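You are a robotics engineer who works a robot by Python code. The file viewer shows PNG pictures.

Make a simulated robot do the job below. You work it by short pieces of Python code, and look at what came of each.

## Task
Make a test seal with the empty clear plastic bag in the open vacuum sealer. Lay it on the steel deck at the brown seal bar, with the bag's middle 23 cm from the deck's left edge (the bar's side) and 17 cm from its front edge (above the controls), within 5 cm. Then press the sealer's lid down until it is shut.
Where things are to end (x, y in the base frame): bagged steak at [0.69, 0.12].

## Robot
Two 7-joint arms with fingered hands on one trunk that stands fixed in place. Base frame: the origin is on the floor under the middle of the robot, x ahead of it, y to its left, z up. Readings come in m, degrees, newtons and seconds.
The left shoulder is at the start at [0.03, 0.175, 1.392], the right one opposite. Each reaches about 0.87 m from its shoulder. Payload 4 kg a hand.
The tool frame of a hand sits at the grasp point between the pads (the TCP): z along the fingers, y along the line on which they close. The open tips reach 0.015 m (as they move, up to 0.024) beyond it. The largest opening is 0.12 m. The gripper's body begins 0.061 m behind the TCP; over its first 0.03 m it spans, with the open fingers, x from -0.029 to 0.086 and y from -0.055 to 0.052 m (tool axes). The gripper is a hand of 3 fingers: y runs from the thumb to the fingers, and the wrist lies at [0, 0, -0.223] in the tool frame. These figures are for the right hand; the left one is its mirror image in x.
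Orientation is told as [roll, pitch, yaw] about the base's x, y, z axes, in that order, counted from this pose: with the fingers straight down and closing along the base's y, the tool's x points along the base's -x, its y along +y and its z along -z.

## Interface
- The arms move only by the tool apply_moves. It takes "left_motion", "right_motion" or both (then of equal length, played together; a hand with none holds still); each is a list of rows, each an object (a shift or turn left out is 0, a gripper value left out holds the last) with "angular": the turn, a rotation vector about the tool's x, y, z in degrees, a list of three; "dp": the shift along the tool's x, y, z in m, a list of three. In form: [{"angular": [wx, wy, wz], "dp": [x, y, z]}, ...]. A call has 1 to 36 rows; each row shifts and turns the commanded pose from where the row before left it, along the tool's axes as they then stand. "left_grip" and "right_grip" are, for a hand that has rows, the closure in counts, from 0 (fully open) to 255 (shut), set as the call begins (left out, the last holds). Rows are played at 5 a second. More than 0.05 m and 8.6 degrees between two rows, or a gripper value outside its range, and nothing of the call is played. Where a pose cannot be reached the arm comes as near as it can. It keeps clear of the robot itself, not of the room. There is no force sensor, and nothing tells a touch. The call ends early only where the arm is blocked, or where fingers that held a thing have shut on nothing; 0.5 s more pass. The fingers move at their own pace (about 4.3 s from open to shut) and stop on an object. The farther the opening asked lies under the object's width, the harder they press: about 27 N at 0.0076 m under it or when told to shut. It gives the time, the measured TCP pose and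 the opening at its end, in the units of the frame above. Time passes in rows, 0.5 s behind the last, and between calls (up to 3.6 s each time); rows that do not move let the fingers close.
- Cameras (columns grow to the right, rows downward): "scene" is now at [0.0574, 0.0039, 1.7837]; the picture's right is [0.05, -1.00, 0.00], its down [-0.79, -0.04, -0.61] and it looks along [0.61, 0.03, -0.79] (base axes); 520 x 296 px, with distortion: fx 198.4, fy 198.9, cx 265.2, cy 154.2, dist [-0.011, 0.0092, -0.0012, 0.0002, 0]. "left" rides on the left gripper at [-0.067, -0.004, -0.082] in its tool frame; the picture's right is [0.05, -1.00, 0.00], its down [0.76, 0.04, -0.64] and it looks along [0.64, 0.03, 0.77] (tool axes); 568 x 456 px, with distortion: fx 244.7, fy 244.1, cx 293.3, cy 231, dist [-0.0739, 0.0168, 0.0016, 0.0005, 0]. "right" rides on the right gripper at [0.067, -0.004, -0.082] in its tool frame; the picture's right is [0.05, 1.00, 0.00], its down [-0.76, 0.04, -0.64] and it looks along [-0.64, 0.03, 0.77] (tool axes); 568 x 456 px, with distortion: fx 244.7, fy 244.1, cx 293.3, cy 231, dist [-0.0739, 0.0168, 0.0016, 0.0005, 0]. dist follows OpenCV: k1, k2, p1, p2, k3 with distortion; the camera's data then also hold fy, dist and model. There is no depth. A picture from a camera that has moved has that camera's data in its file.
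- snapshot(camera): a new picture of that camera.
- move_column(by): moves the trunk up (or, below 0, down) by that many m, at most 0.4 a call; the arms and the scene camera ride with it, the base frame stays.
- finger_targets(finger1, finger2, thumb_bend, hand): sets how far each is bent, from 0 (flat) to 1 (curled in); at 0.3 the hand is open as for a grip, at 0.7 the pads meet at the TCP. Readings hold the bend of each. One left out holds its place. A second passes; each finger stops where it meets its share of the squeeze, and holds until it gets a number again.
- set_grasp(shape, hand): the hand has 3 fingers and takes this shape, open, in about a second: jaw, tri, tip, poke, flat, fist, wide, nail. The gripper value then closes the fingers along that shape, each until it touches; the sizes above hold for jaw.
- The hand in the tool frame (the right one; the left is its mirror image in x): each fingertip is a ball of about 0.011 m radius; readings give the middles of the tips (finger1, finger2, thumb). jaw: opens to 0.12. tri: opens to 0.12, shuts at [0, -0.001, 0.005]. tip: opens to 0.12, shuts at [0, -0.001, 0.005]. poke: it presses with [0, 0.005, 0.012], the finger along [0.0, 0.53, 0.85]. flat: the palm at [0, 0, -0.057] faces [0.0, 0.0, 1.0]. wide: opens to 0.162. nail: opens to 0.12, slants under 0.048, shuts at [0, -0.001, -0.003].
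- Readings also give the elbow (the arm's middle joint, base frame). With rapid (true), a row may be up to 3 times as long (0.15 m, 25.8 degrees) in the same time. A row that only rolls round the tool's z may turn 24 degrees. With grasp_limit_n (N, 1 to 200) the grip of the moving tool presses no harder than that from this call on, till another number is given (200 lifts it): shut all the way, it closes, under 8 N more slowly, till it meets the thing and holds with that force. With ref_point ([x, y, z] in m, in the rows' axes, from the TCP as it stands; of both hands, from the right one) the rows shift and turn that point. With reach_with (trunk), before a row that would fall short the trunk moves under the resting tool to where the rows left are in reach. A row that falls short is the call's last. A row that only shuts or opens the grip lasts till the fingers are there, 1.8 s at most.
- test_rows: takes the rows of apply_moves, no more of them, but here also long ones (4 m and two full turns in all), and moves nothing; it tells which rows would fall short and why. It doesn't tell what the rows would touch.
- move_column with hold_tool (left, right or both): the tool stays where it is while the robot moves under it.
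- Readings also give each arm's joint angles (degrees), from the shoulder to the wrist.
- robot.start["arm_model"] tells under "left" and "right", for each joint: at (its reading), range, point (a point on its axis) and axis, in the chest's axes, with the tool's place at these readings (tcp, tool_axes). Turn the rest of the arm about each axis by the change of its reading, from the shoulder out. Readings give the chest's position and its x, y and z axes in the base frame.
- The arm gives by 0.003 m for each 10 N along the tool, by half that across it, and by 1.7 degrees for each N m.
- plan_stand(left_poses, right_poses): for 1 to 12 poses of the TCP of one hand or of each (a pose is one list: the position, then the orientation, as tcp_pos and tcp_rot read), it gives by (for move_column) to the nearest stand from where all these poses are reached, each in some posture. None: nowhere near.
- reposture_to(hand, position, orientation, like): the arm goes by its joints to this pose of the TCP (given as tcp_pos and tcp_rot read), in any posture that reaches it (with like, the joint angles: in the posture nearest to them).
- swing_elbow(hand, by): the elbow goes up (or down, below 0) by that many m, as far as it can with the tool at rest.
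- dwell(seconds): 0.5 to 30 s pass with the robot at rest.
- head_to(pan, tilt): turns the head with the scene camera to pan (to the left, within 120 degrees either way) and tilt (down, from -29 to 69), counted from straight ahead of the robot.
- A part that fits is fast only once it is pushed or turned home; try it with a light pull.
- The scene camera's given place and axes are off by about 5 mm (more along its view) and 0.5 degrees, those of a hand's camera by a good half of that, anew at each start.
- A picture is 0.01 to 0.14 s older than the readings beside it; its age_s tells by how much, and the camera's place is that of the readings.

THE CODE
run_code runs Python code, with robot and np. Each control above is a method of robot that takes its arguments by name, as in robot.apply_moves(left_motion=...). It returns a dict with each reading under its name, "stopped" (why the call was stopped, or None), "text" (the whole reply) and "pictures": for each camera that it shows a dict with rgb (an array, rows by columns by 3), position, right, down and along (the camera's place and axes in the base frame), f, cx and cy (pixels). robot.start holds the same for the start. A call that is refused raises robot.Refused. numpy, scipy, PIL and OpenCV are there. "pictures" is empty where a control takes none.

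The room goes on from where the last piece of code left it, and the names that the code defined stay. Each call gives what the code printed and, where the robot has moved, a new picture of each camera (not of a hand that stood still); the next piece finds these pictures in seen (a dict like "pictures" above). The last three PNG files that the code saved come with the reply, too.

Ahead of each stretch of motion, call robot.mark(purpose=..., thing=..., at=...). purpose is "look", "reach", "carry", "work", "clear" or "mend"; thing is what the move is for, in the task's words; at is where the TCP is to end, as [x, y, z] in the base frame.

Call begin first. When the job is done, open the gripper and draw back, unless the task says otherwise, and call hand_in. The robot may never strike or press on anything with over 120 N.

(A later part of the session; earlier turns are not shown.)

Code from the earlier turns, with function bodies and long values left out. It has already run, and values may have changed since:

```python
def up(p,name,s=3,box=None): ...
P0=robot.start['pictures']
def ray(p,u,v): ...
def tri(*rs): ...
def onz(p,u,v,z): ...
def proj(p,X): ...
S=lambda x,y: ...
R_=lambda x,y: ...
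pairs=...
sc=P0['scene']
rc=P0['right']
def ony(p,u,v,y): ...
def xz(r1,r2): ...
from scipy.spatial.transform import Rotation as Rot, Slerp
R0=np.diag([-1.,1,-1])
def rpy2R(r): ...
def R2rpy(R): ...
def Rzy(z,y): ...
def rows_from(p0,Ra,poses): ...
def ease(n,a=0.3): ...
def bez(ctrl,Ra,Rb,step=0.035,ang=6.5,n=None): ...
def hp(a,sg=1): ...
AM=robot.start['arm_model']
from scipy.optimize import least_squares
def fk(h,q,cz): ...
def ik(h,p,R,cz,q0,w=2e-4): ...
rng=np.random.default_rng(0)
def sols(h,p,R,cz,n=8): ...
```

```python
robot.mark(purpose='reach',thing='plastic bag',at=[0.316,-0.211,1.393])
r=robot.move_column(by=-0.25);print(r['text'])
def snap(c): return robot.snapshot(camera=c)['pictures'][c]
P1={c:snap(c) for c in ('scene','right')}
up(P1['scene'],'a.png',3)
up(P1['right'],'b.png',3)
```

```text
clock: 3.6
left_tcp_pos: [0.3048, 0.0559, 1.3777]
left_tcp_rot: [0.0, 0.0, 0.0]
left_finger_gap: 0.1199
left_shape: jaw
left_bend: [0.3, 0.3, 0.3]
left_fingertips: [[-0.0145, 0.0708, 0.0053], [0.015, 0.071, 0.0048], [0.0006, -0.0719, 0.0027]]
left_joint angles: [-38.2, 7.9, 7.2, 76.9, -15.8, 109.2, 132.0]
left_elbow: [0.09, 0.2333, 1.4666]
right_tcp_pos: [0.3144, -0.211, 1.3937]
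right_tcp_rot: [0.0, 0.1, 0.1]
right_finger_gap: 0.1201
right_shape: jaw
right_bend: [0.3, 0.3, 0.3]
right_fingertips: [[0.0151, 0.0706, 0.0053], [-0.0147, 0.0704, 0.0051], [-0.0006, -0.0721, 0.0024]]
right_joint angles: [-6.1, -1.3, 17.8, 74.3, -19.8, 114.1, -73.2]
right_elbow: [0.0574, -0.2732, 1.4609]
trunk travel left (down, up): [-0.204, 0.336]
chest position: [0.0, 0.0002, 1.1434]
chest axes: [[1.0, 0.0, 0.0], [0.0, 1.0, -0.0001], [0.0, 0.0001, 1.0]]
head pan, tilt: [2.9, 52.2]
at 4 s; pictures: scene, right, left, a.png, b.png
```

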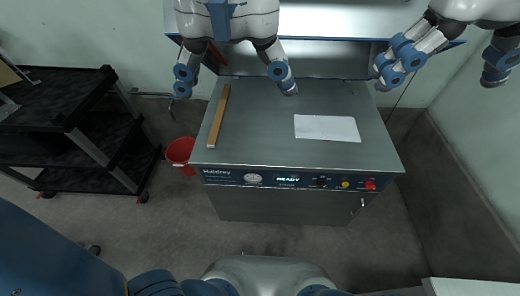

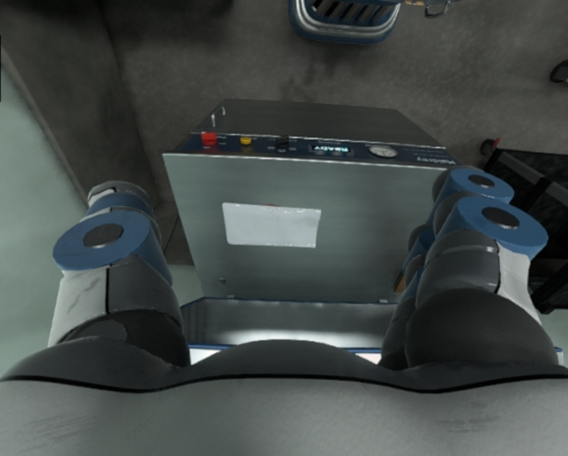

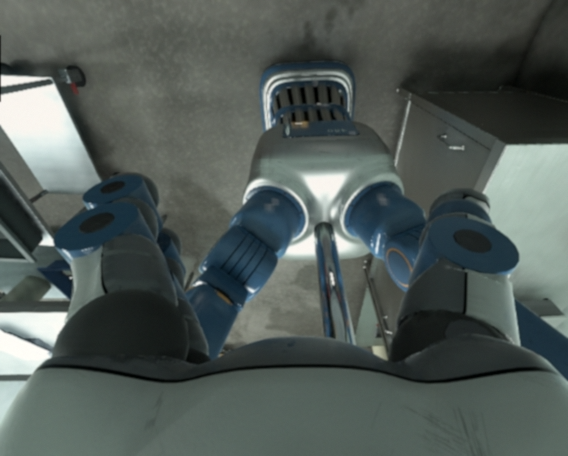

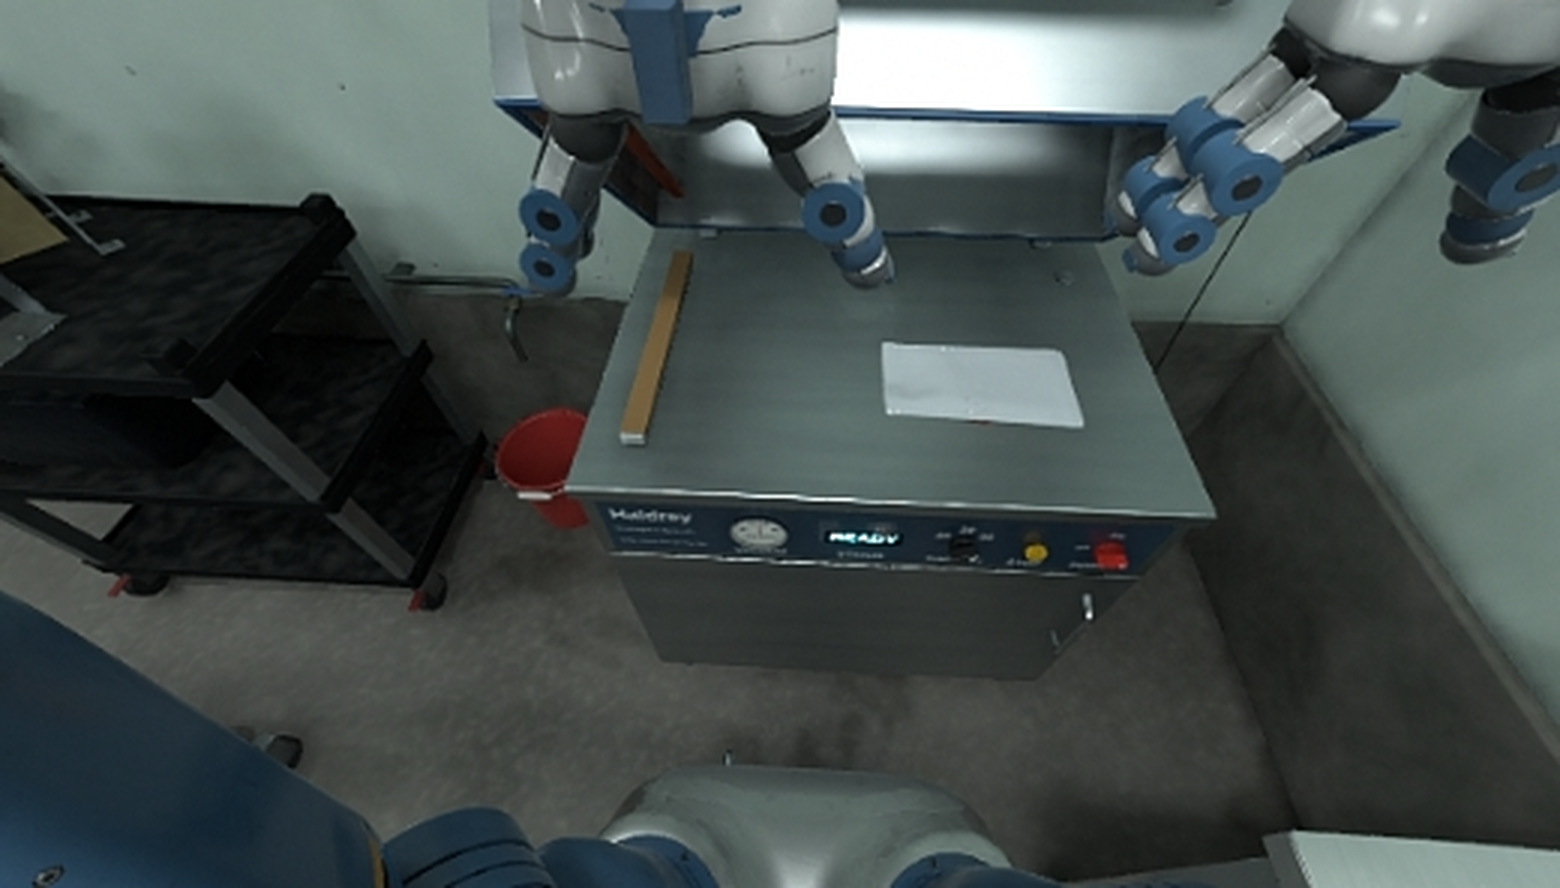

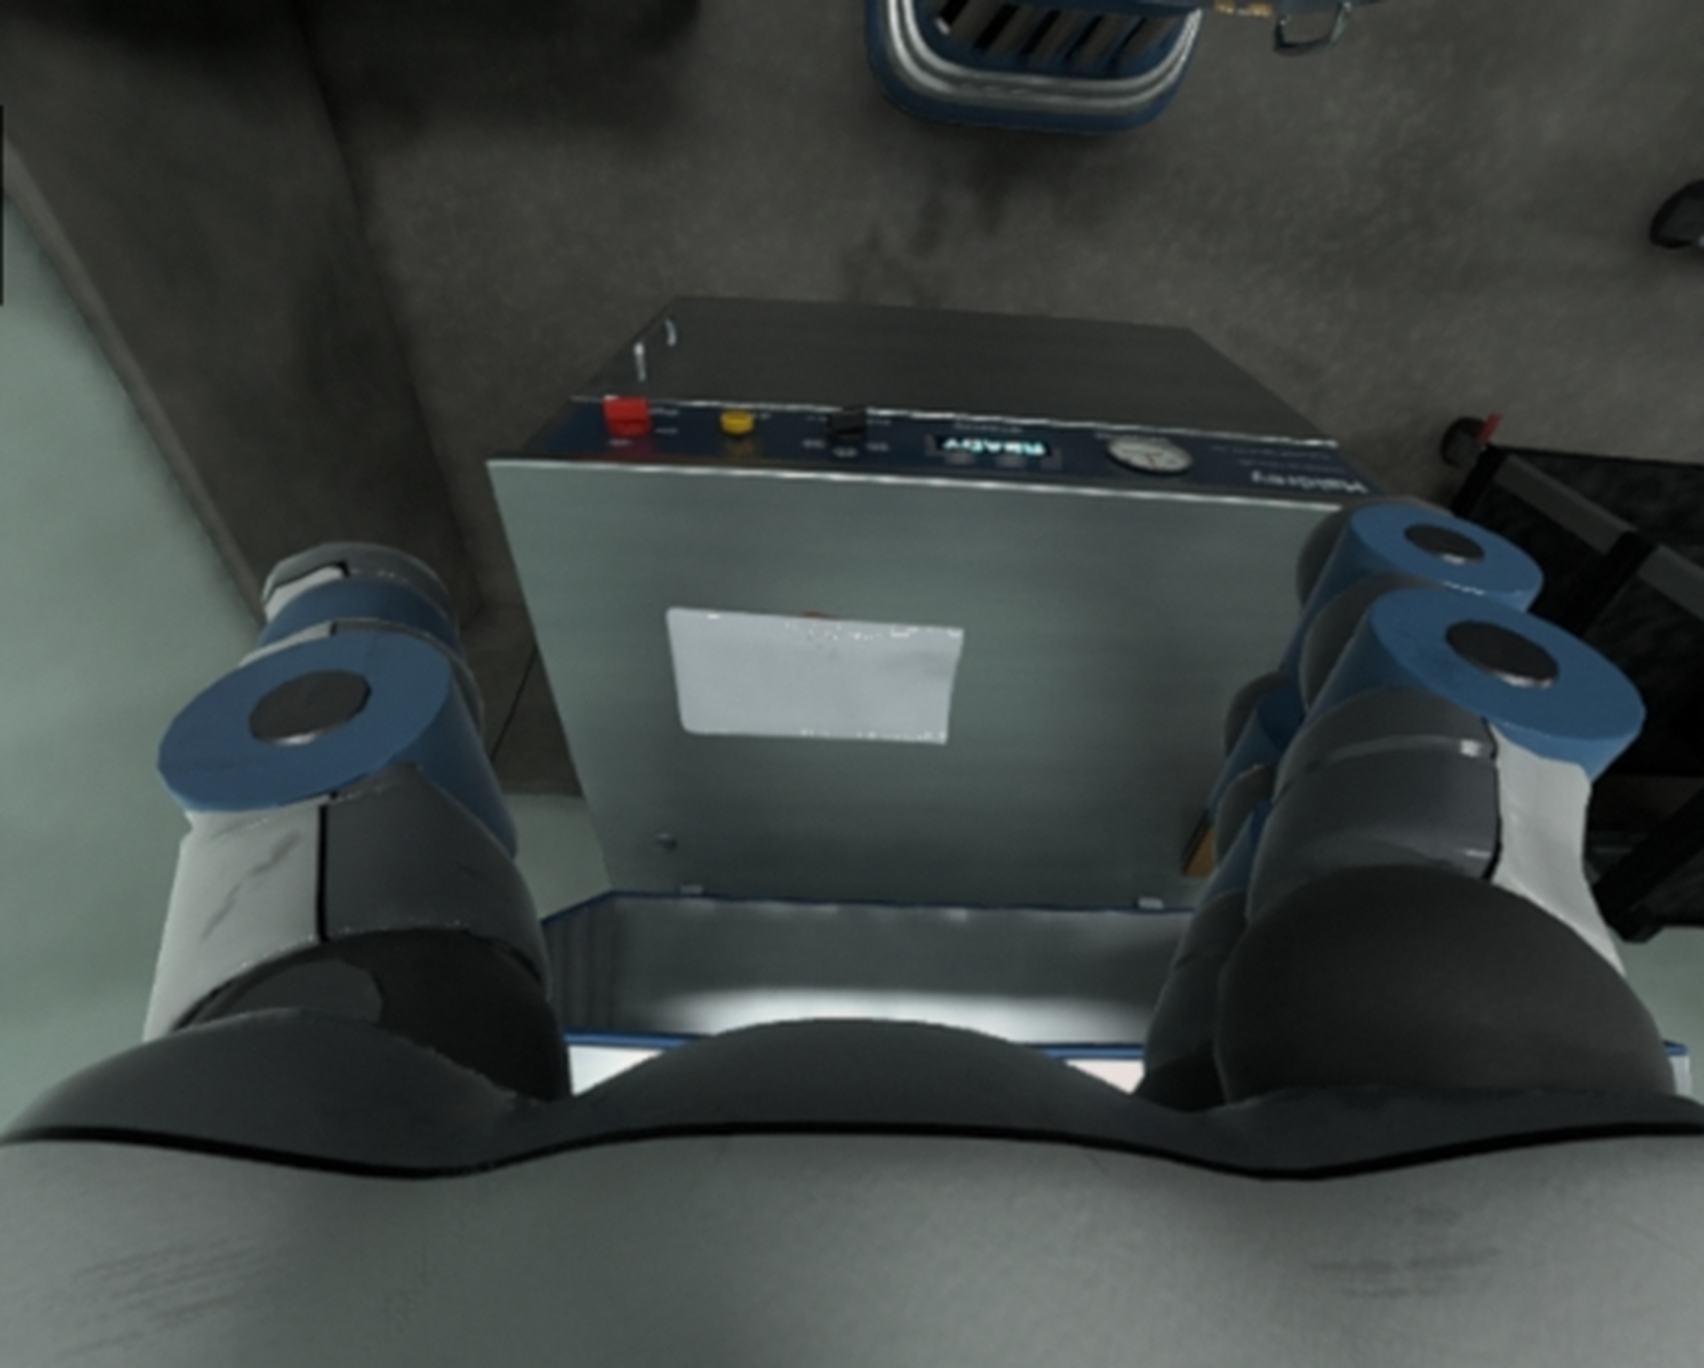

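```python
up(P1['scene'],'a.png',6,(155,15,415,200))
up(P1['right'],'b.png',6,(150,115,420,320))
up(P1['right'],'c.png',14,(215,195,330,255))
```

```text
at 4 s; pictures: a.png, b.png, c.png
```

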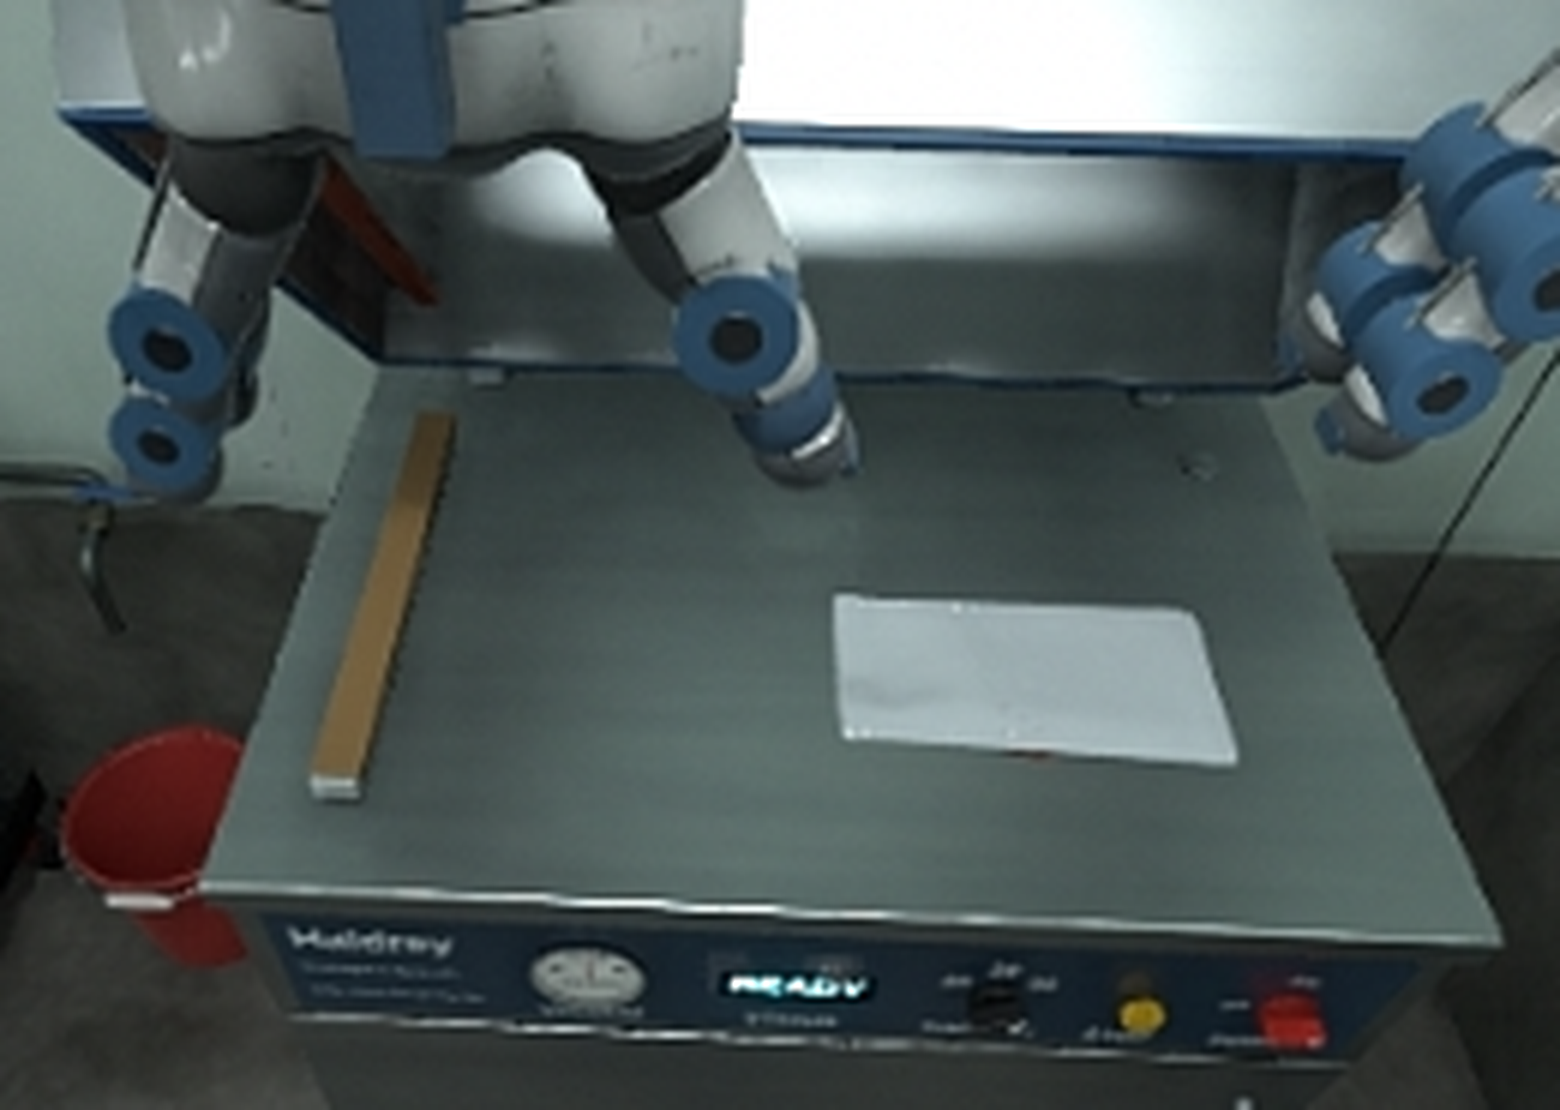

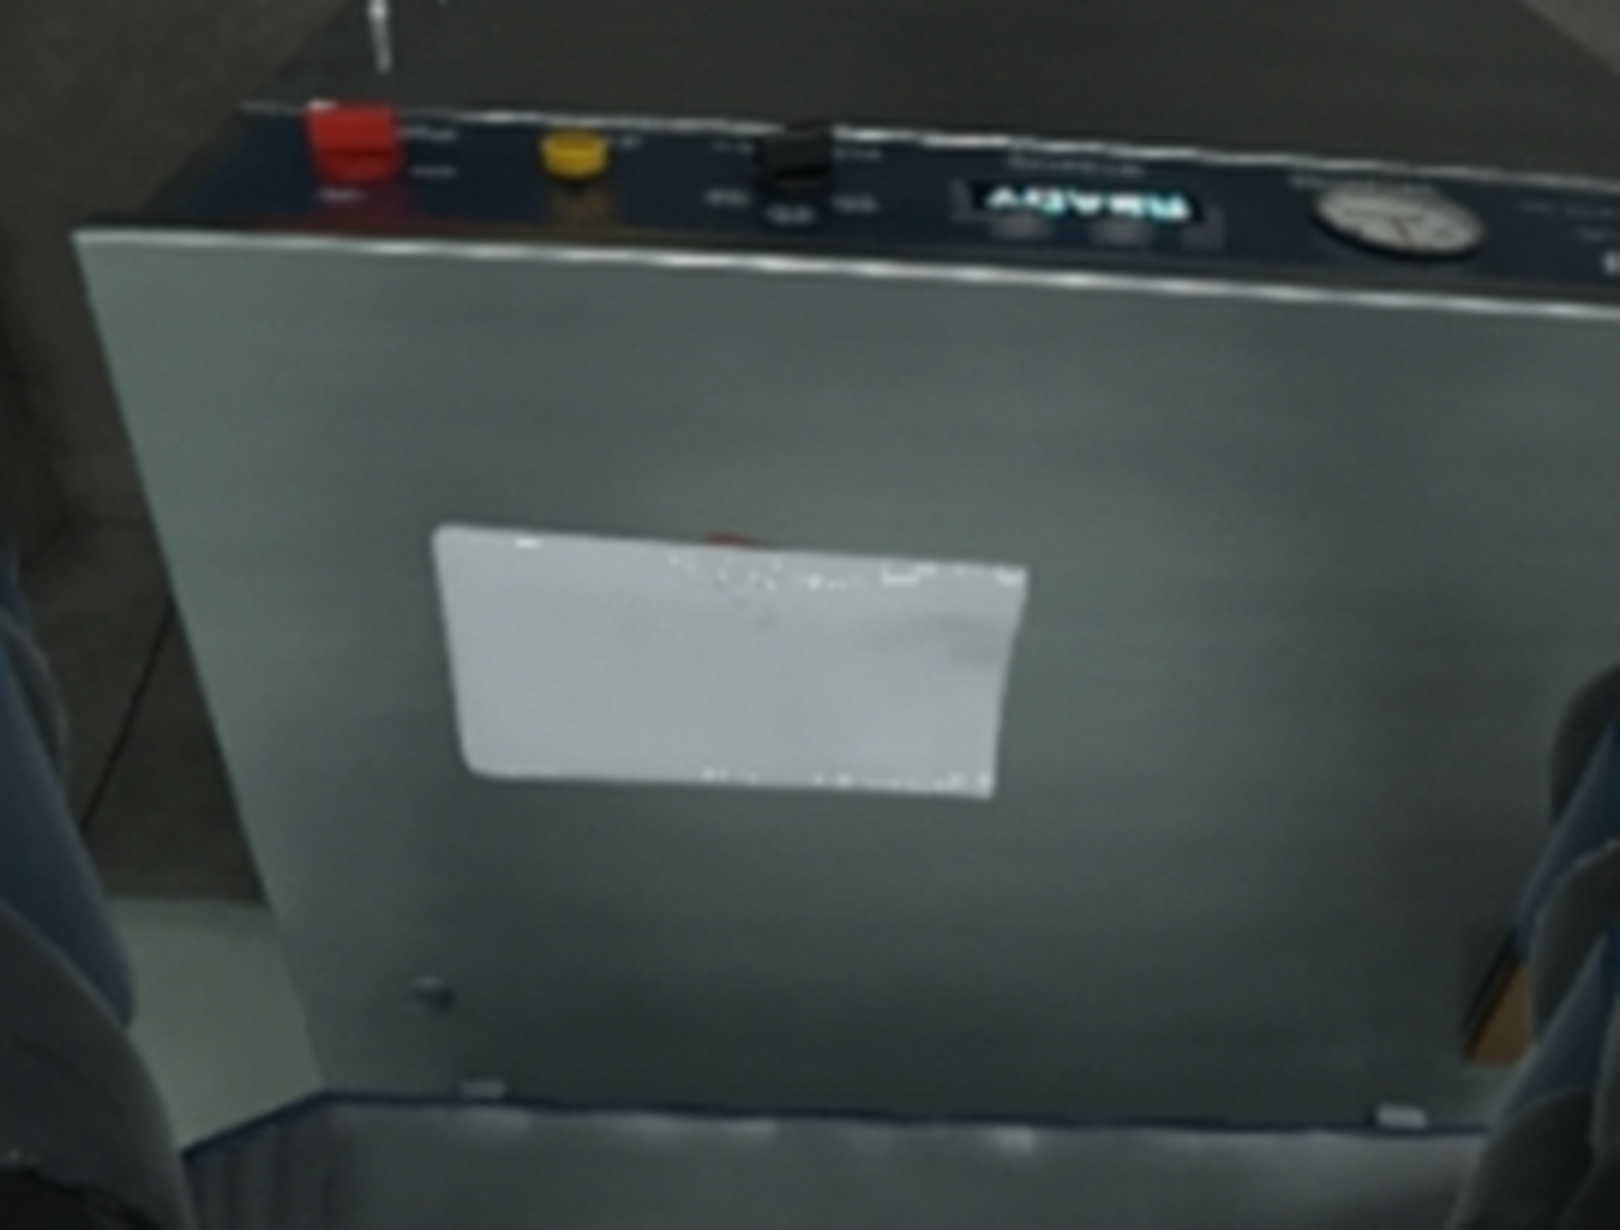

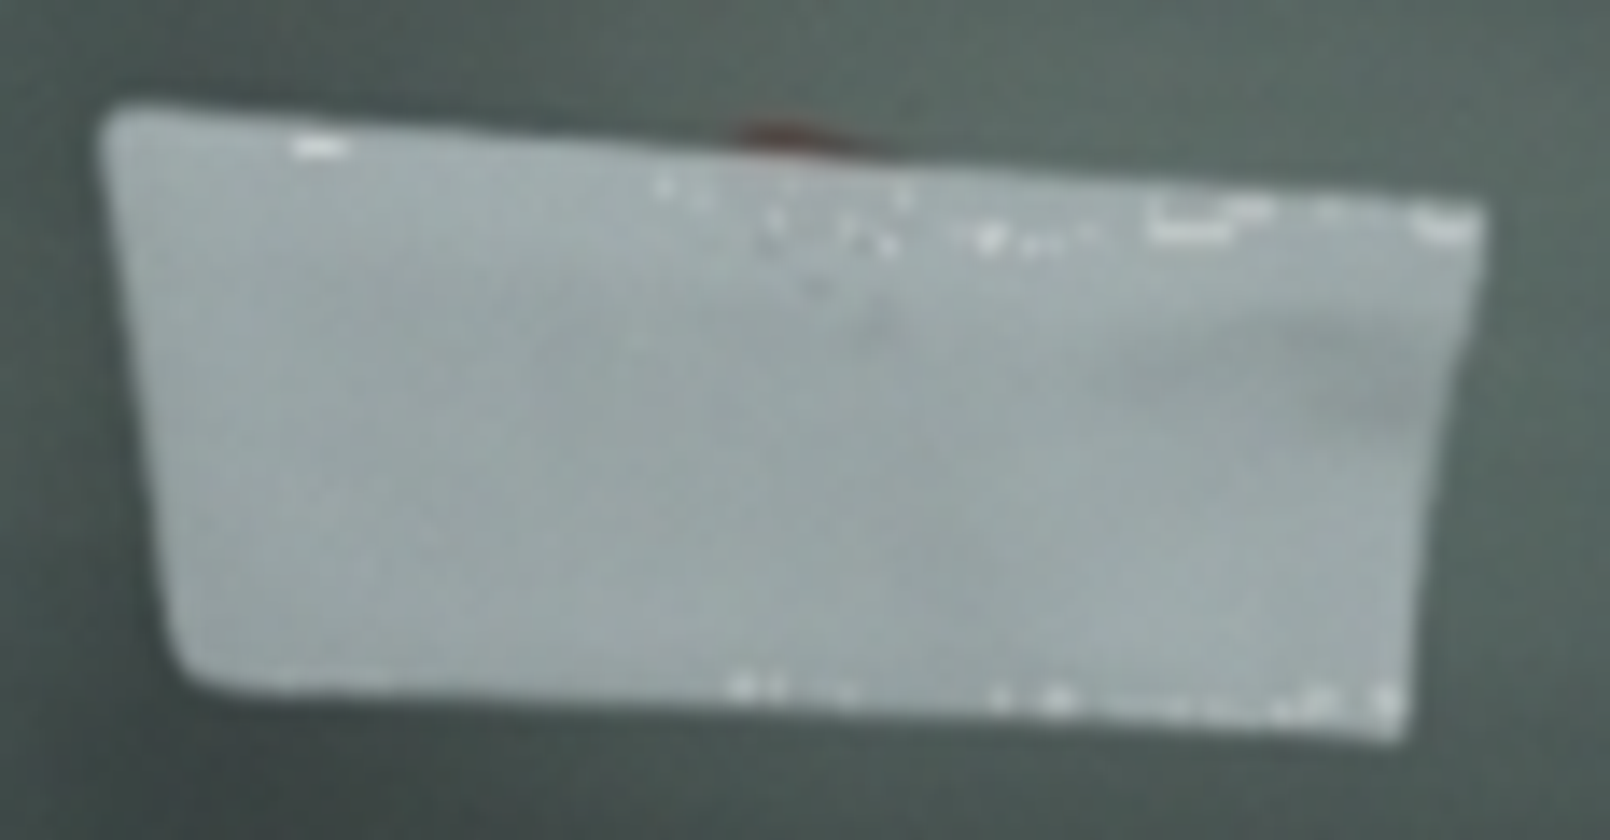

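```python
S1=lambda x,y:(155+x/6-.5,15+y/6-.5)
R1=lambda x,y:(150+x/6-.5,115+y/6-.5)
obs=[]
for k,(a,b) in pairs.items():
    if k.startswith('floor') or k=='red':continue
    obs+= [(k,'scene',P0['scene'],S(*a)),(k,'right',P0['right'],R_(*b))]
obs+=[('gasL','scene',P0['scene'],S(117,437)),('gasR','scene',P0['scene'],S(1458,489)),('gasR','scene',P1['scene'],(1399/3-.5,123/3-.5)),('gasL','right',P1['right'],(1688/3-.5,1050/3-.5))]
for k,a in {'deckFL':(198,886),'deckFR':(1502,943),'bagFL':(842,738),'bagFR':(1238,765),'bagBL':(834,595),'bagBR':(1195,611),'barF_topL':(311,774),'barF_topR':(359,776),'port':(1198,466),'yellow':(1142,1015),'gauge':(587,977),'gasL':(59,110),'hingeL':(486,377),'hingeR':(1152,399)}.items(): obs.append((k,'scene',P1['scene'],S1(*a)))
for k,a in {'deckFR':(74,235),'bagFL':(1028,569),'bagFR':(433,525),'bagBL':(992,798),'bagBR':(467,773),'port':(432,992),'yellow':(575,155),'gauge':(1399,220),'hingeL':(1401,1115),'hingeR':(483,1087)}.items(): obs.append((k,'right',P1['right'],R1(*a)))
def corr(p,e):
    A=np.stack([p['right'],p['down'],p['along']],1);B=A@Rot.from_rotvec(e[:3]).as_matrix()
    q=dict(p);q.update(right=B[:,0],down=B[:,1],along=B[:,2],position=np.array(p['position'])+A@e[3:]);return q
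cams=['scene','right','left']
def ba(obs,show=True):
    names=sorted({o[0] for o in obs});names=[n for n in names if sum(o[0]==n for o in obs)>1];ob=[o for o in obs if o[0] in names]
    X0=[tri(*[ray(o[2],*o[3]) for o in ob if o[0]==n])[0] for n in names]
    sg=np.r_[[.007]*3,.004,.004,.007,([.004]*3+[.0025,.0025,.004])*2]
    def f(x):
        E=x[:18].reshape(3,6);X=x[18:].reshape(-1,3)
        return np.r_[np.concatenate([(proj(corr(o[2],E[cams.index(o[1])]),X[names.index(o[0])])[0]-o[3])/(o[4] if len(o)>4 else .4) for o in ob]),x[:18]/sg]
    r=least_squares(f,np.r_[np.zeros(18),np.ravel(X0)],loss='soft_l1')
    sd=np.sqrt(np.diag(np.linalg.inv(r.jac.T@r.jac)))
    E=dict(zip(cams,r.x[:18].reshape(3,6)));X=dict(zip(names,r.x[18:].reshape(-1,3)))
    if show:
        print('rms',np.sqrt(np.mean(r.fun**2)),E)
        for i,n in enumerate(names):print(n,X[n],sd[18+3*i:21+3*i])
    return E,X
E,X=ba(obs)
```

```text
rms 0.5761688746708427 {'scene': array([-0.0021,  0.0023, -0.0028,  0.002 , -0.0016, -0.0036]), 'right': array([-0.0116,  0.0048,  0.0054,  0.0007, -0.0006,  0.001 ]), 'left': array([ 0., -0., -0.,  0., -0.,  0.])}
bagBL [ 0.8331 -0.1033  0.8739] [0.0077 0.0047 0.0067]
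bagBR [ 0.8324 -0.4031  0.8721] [0.008  0.0053 0.0067]
bagFL [ 0.672  -0.1034  0.8746] [0.0063 0.004  0.0063]
bagFR [ 0.6679 -0.4024  0.8647] [0.0067 0.0047 0.0067]
barF_topL [0.5992 0.2801 0.8922] [0.0069 0.005  0.0071]
barF_topR [0.6047 0.2482 0.884 ] [0.0072 0.0051 0.0079]
deckFL [0.5226 0.3507 0.8565] [0.0068 0.0054 0.0078]
deckFR [ 0.5209 -0.5443  0.8617] [0.0059 0.0054 0.0074]
gasL [0.6756 0.3299 1.295 ] [0.0054 0.005  0.0037]
gasR [ 0.6762 -0.5306  1.2923] [0.0061 0.0056 0.0044]
gauge [0.529  0.0828 0.7495] [0.0058 0.0041 0.0073]
hingeL [1.1514 0.2365 0.8694] [0.0148 0.0079 0.0092]
hingeR [ 1.1491 -0.4318  0.8684] [0.0211 0.0088 0.0132]
port [ 1.0517 -0.4594  0.8601] [0.0114 0.0073 0.0085]
yellow [ 0.5208 -0.3394  0.7446] [0.0061 0.0041 0.0086]
at 4 s; pictures: none, as the robot has not moved
```

```python
cmd={h:(np.array(r[h+'_tcp_pos']),rpy2R(r[h+'_tcp_rot'])) for h in ('left','right')}
def show(r,hs=('right',)):
    print('stopped',r['stopped'],'clock',r['clock'],'chest',r['chest position'])
    for h in hs:
        print(h,'pos',r[h+'_tcp_pos'],'rot',r[h+'_tcp_rot'],'| cmd',cmd[h][0],R2rpy(cmd[h][1]).round(1),'err',np.array(r[h+'_tcp_pos'])-cmd[h][0])
        print('  gap',r[h+'_finger_gap'],r[h+'_bend'],r[h+'_fingertips'],'q',r[h+'_joint angles'],'elbow',r[h+'_elbow'])
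def go(left=None,right=None,test=False,**kw):
    a={};n=max(len(x) for x in (left,right) if x)
    for h,ps in (('left',left),('right',right)):
        if ps: a[h+'_motion']=rows_from(*cmd[h],list(ps)+[ps[-1]]*(n-len(ps)))
    if test: print(n,robot.test_rows(**a)['text']);return
    r=robot.apply_moves(**a,**kw)
    for h,ps in (('left',left),('right',right)):
        if ps: cmd[h]=(np.array(ps[-1][0]),ps[-1][1])
    show(r,[h for h,ps in (('left',left),('right',right)) if ps])
    if r['stopped']: print(r['text'])
    return r
path=bez([cmd['right'][0],[0.44,-0.25,1.02],[0.59,-0.26,0.945]],cmd['right'][1],rpy2R([0,-33,0]))
go(right=path,test=True)
```

```text
20 every row is in reach
right fingertips at the last pose, as now bent (base frame): [[0.581, -0.192, 0.933], [0.606, -0.191, 0.949], [0.592, -0.333, 0.943]]
at 4 s; pictures: scene
```

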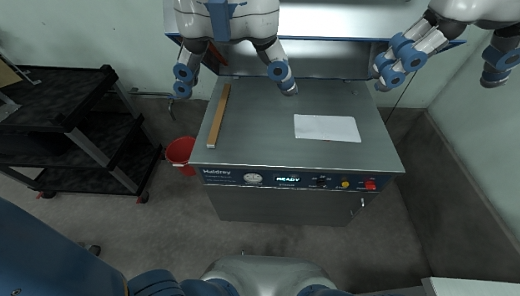

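```python
robot.mark(purpose='reach',thing='plastic bag',at=[0.59,-0.26,0.945])
r=go(right=path)
P2={c:snap(c) for c in ('scene','right')}
up(P2['scene'],'a.png',3)
up(P2['right'],'b.png',3)
```

```text
stopped None clock 8.1 chest [0.0004, 0.0003, 1.1433]
right pos [0.5912, -0.2603, 0.9447] rot [-0.1, -32.9, 0.0] | cmd [ 0.59  -0.26   0.945] [ -0. -33.   0.] err [ 0.0012 -0.0003 -0.0003]
  gap 0.1201 [0.3, 0.3, 0.3] [[0.0151, 0.0706, 0.0053], [-0.0147, 0.0704, 0.0051], [-0.0006, -0.0721, 0.0024]] q [-1.9, 38.9, -16.7, 104.8, -54.8, 2.2, -49.6] elbow [0.2657, -0.2579, 1.3658]
at 8 s; pictures: scene, right, a.png, b.png
```

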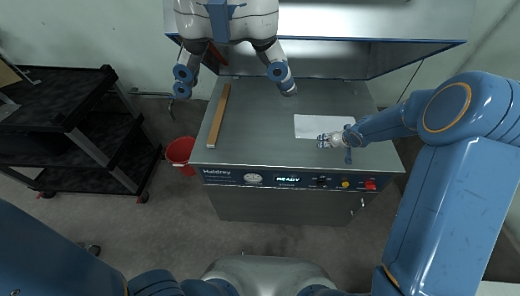

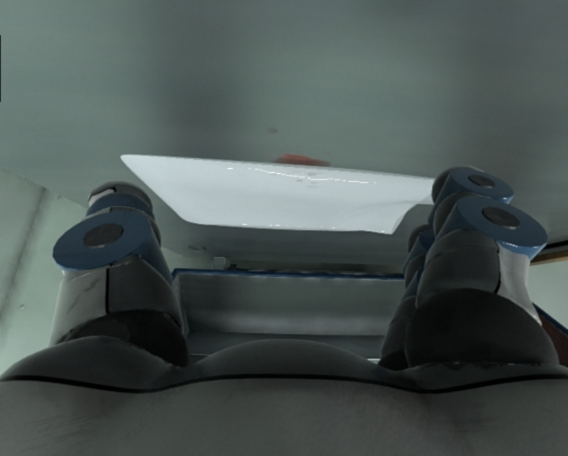

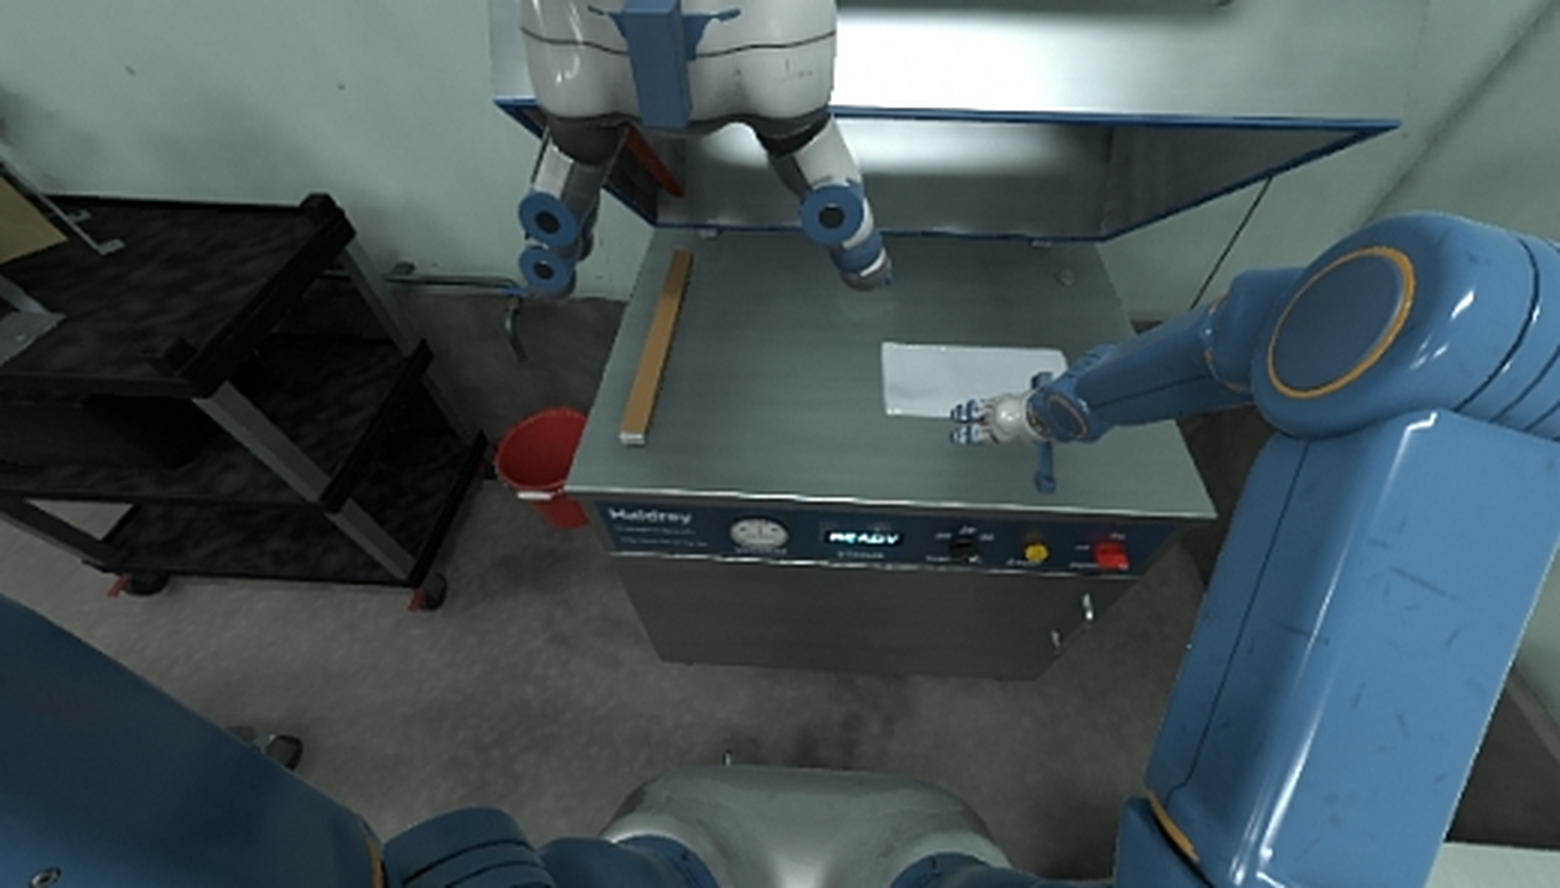

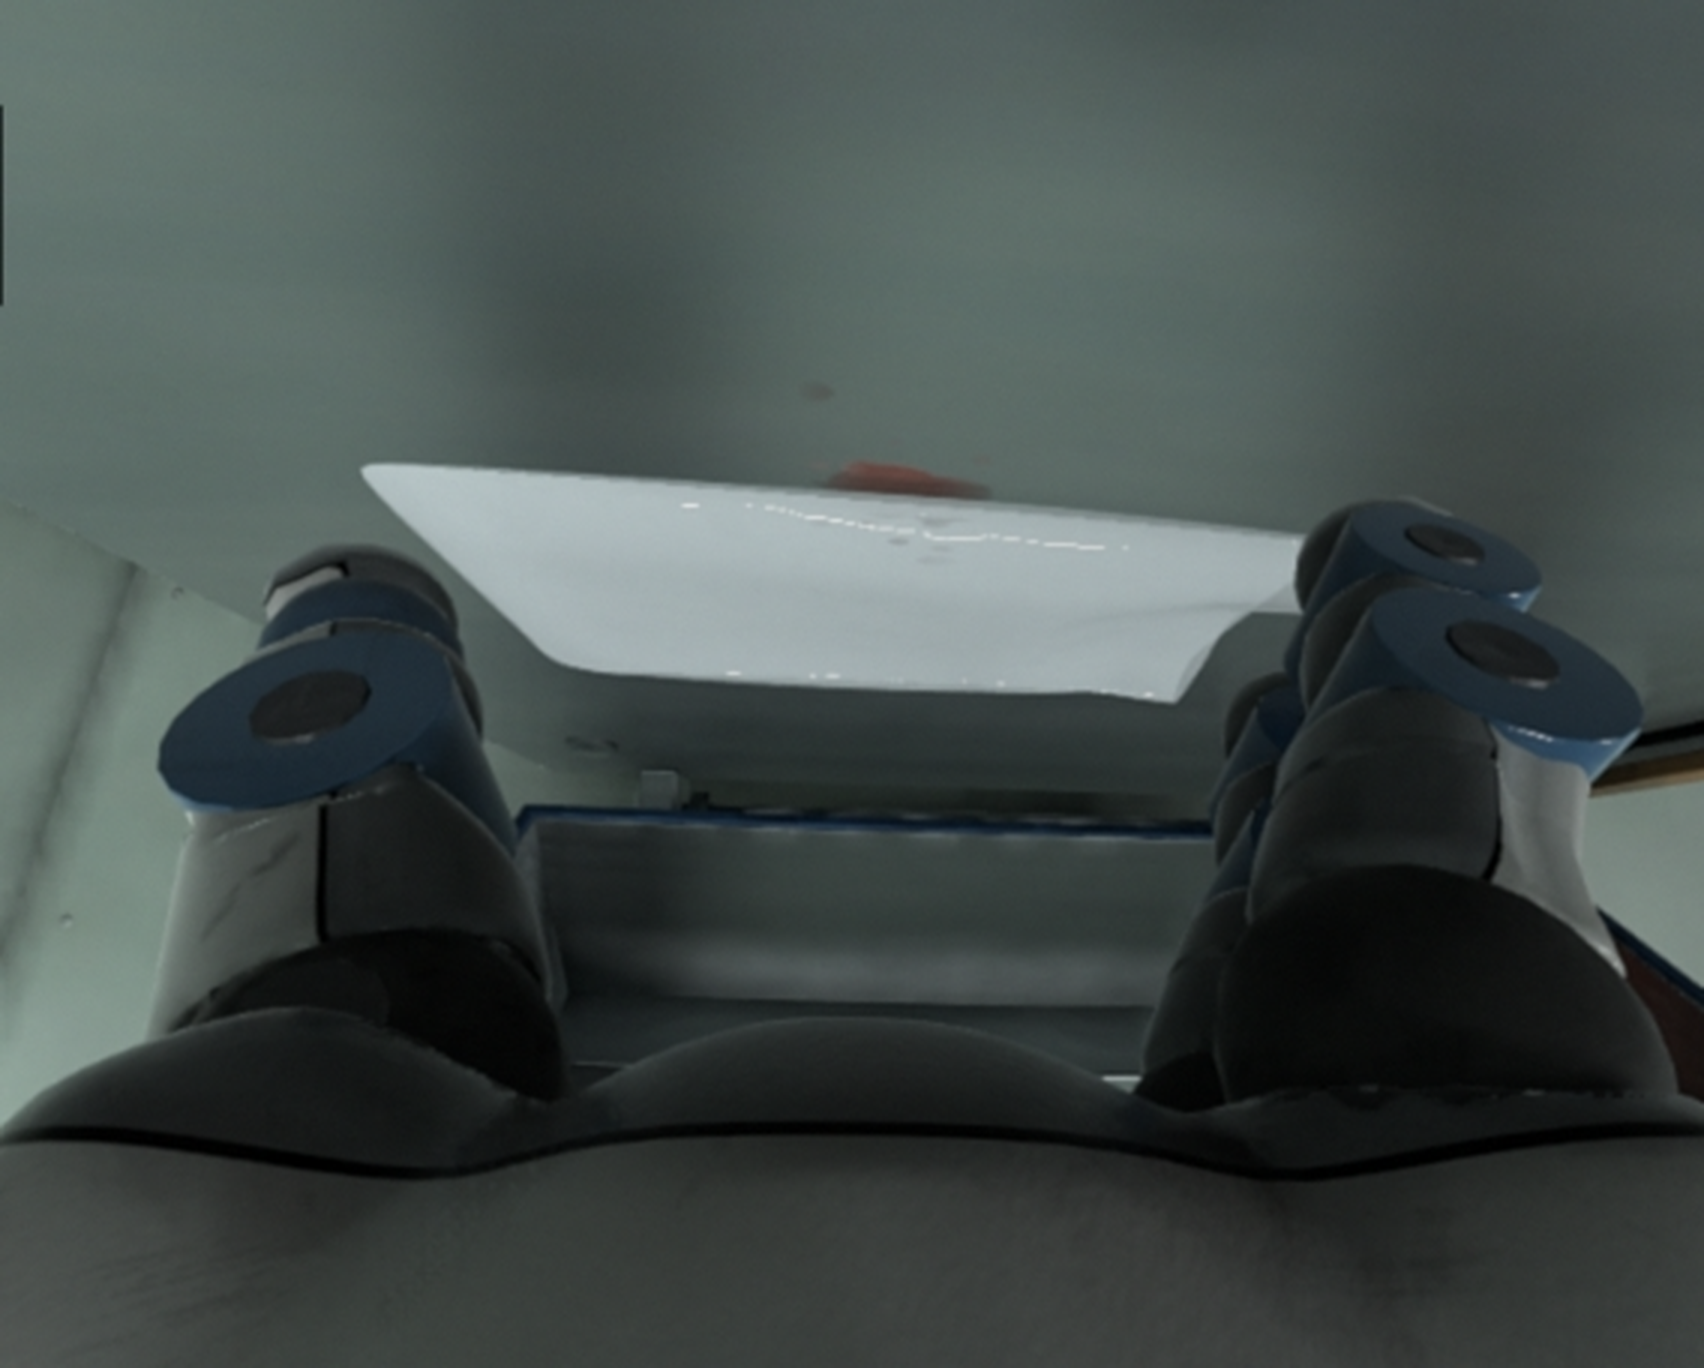

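```python
up(P2['right'],'a.png',8,(105,115,305,285))
up(P2['right'],'b.png',8,(260,115,460,285))
up(P2['scene'],'c.png',12,(285,100,405,180))
```

```text
at 8 s; pictures: a.png, b.png, c.png
```

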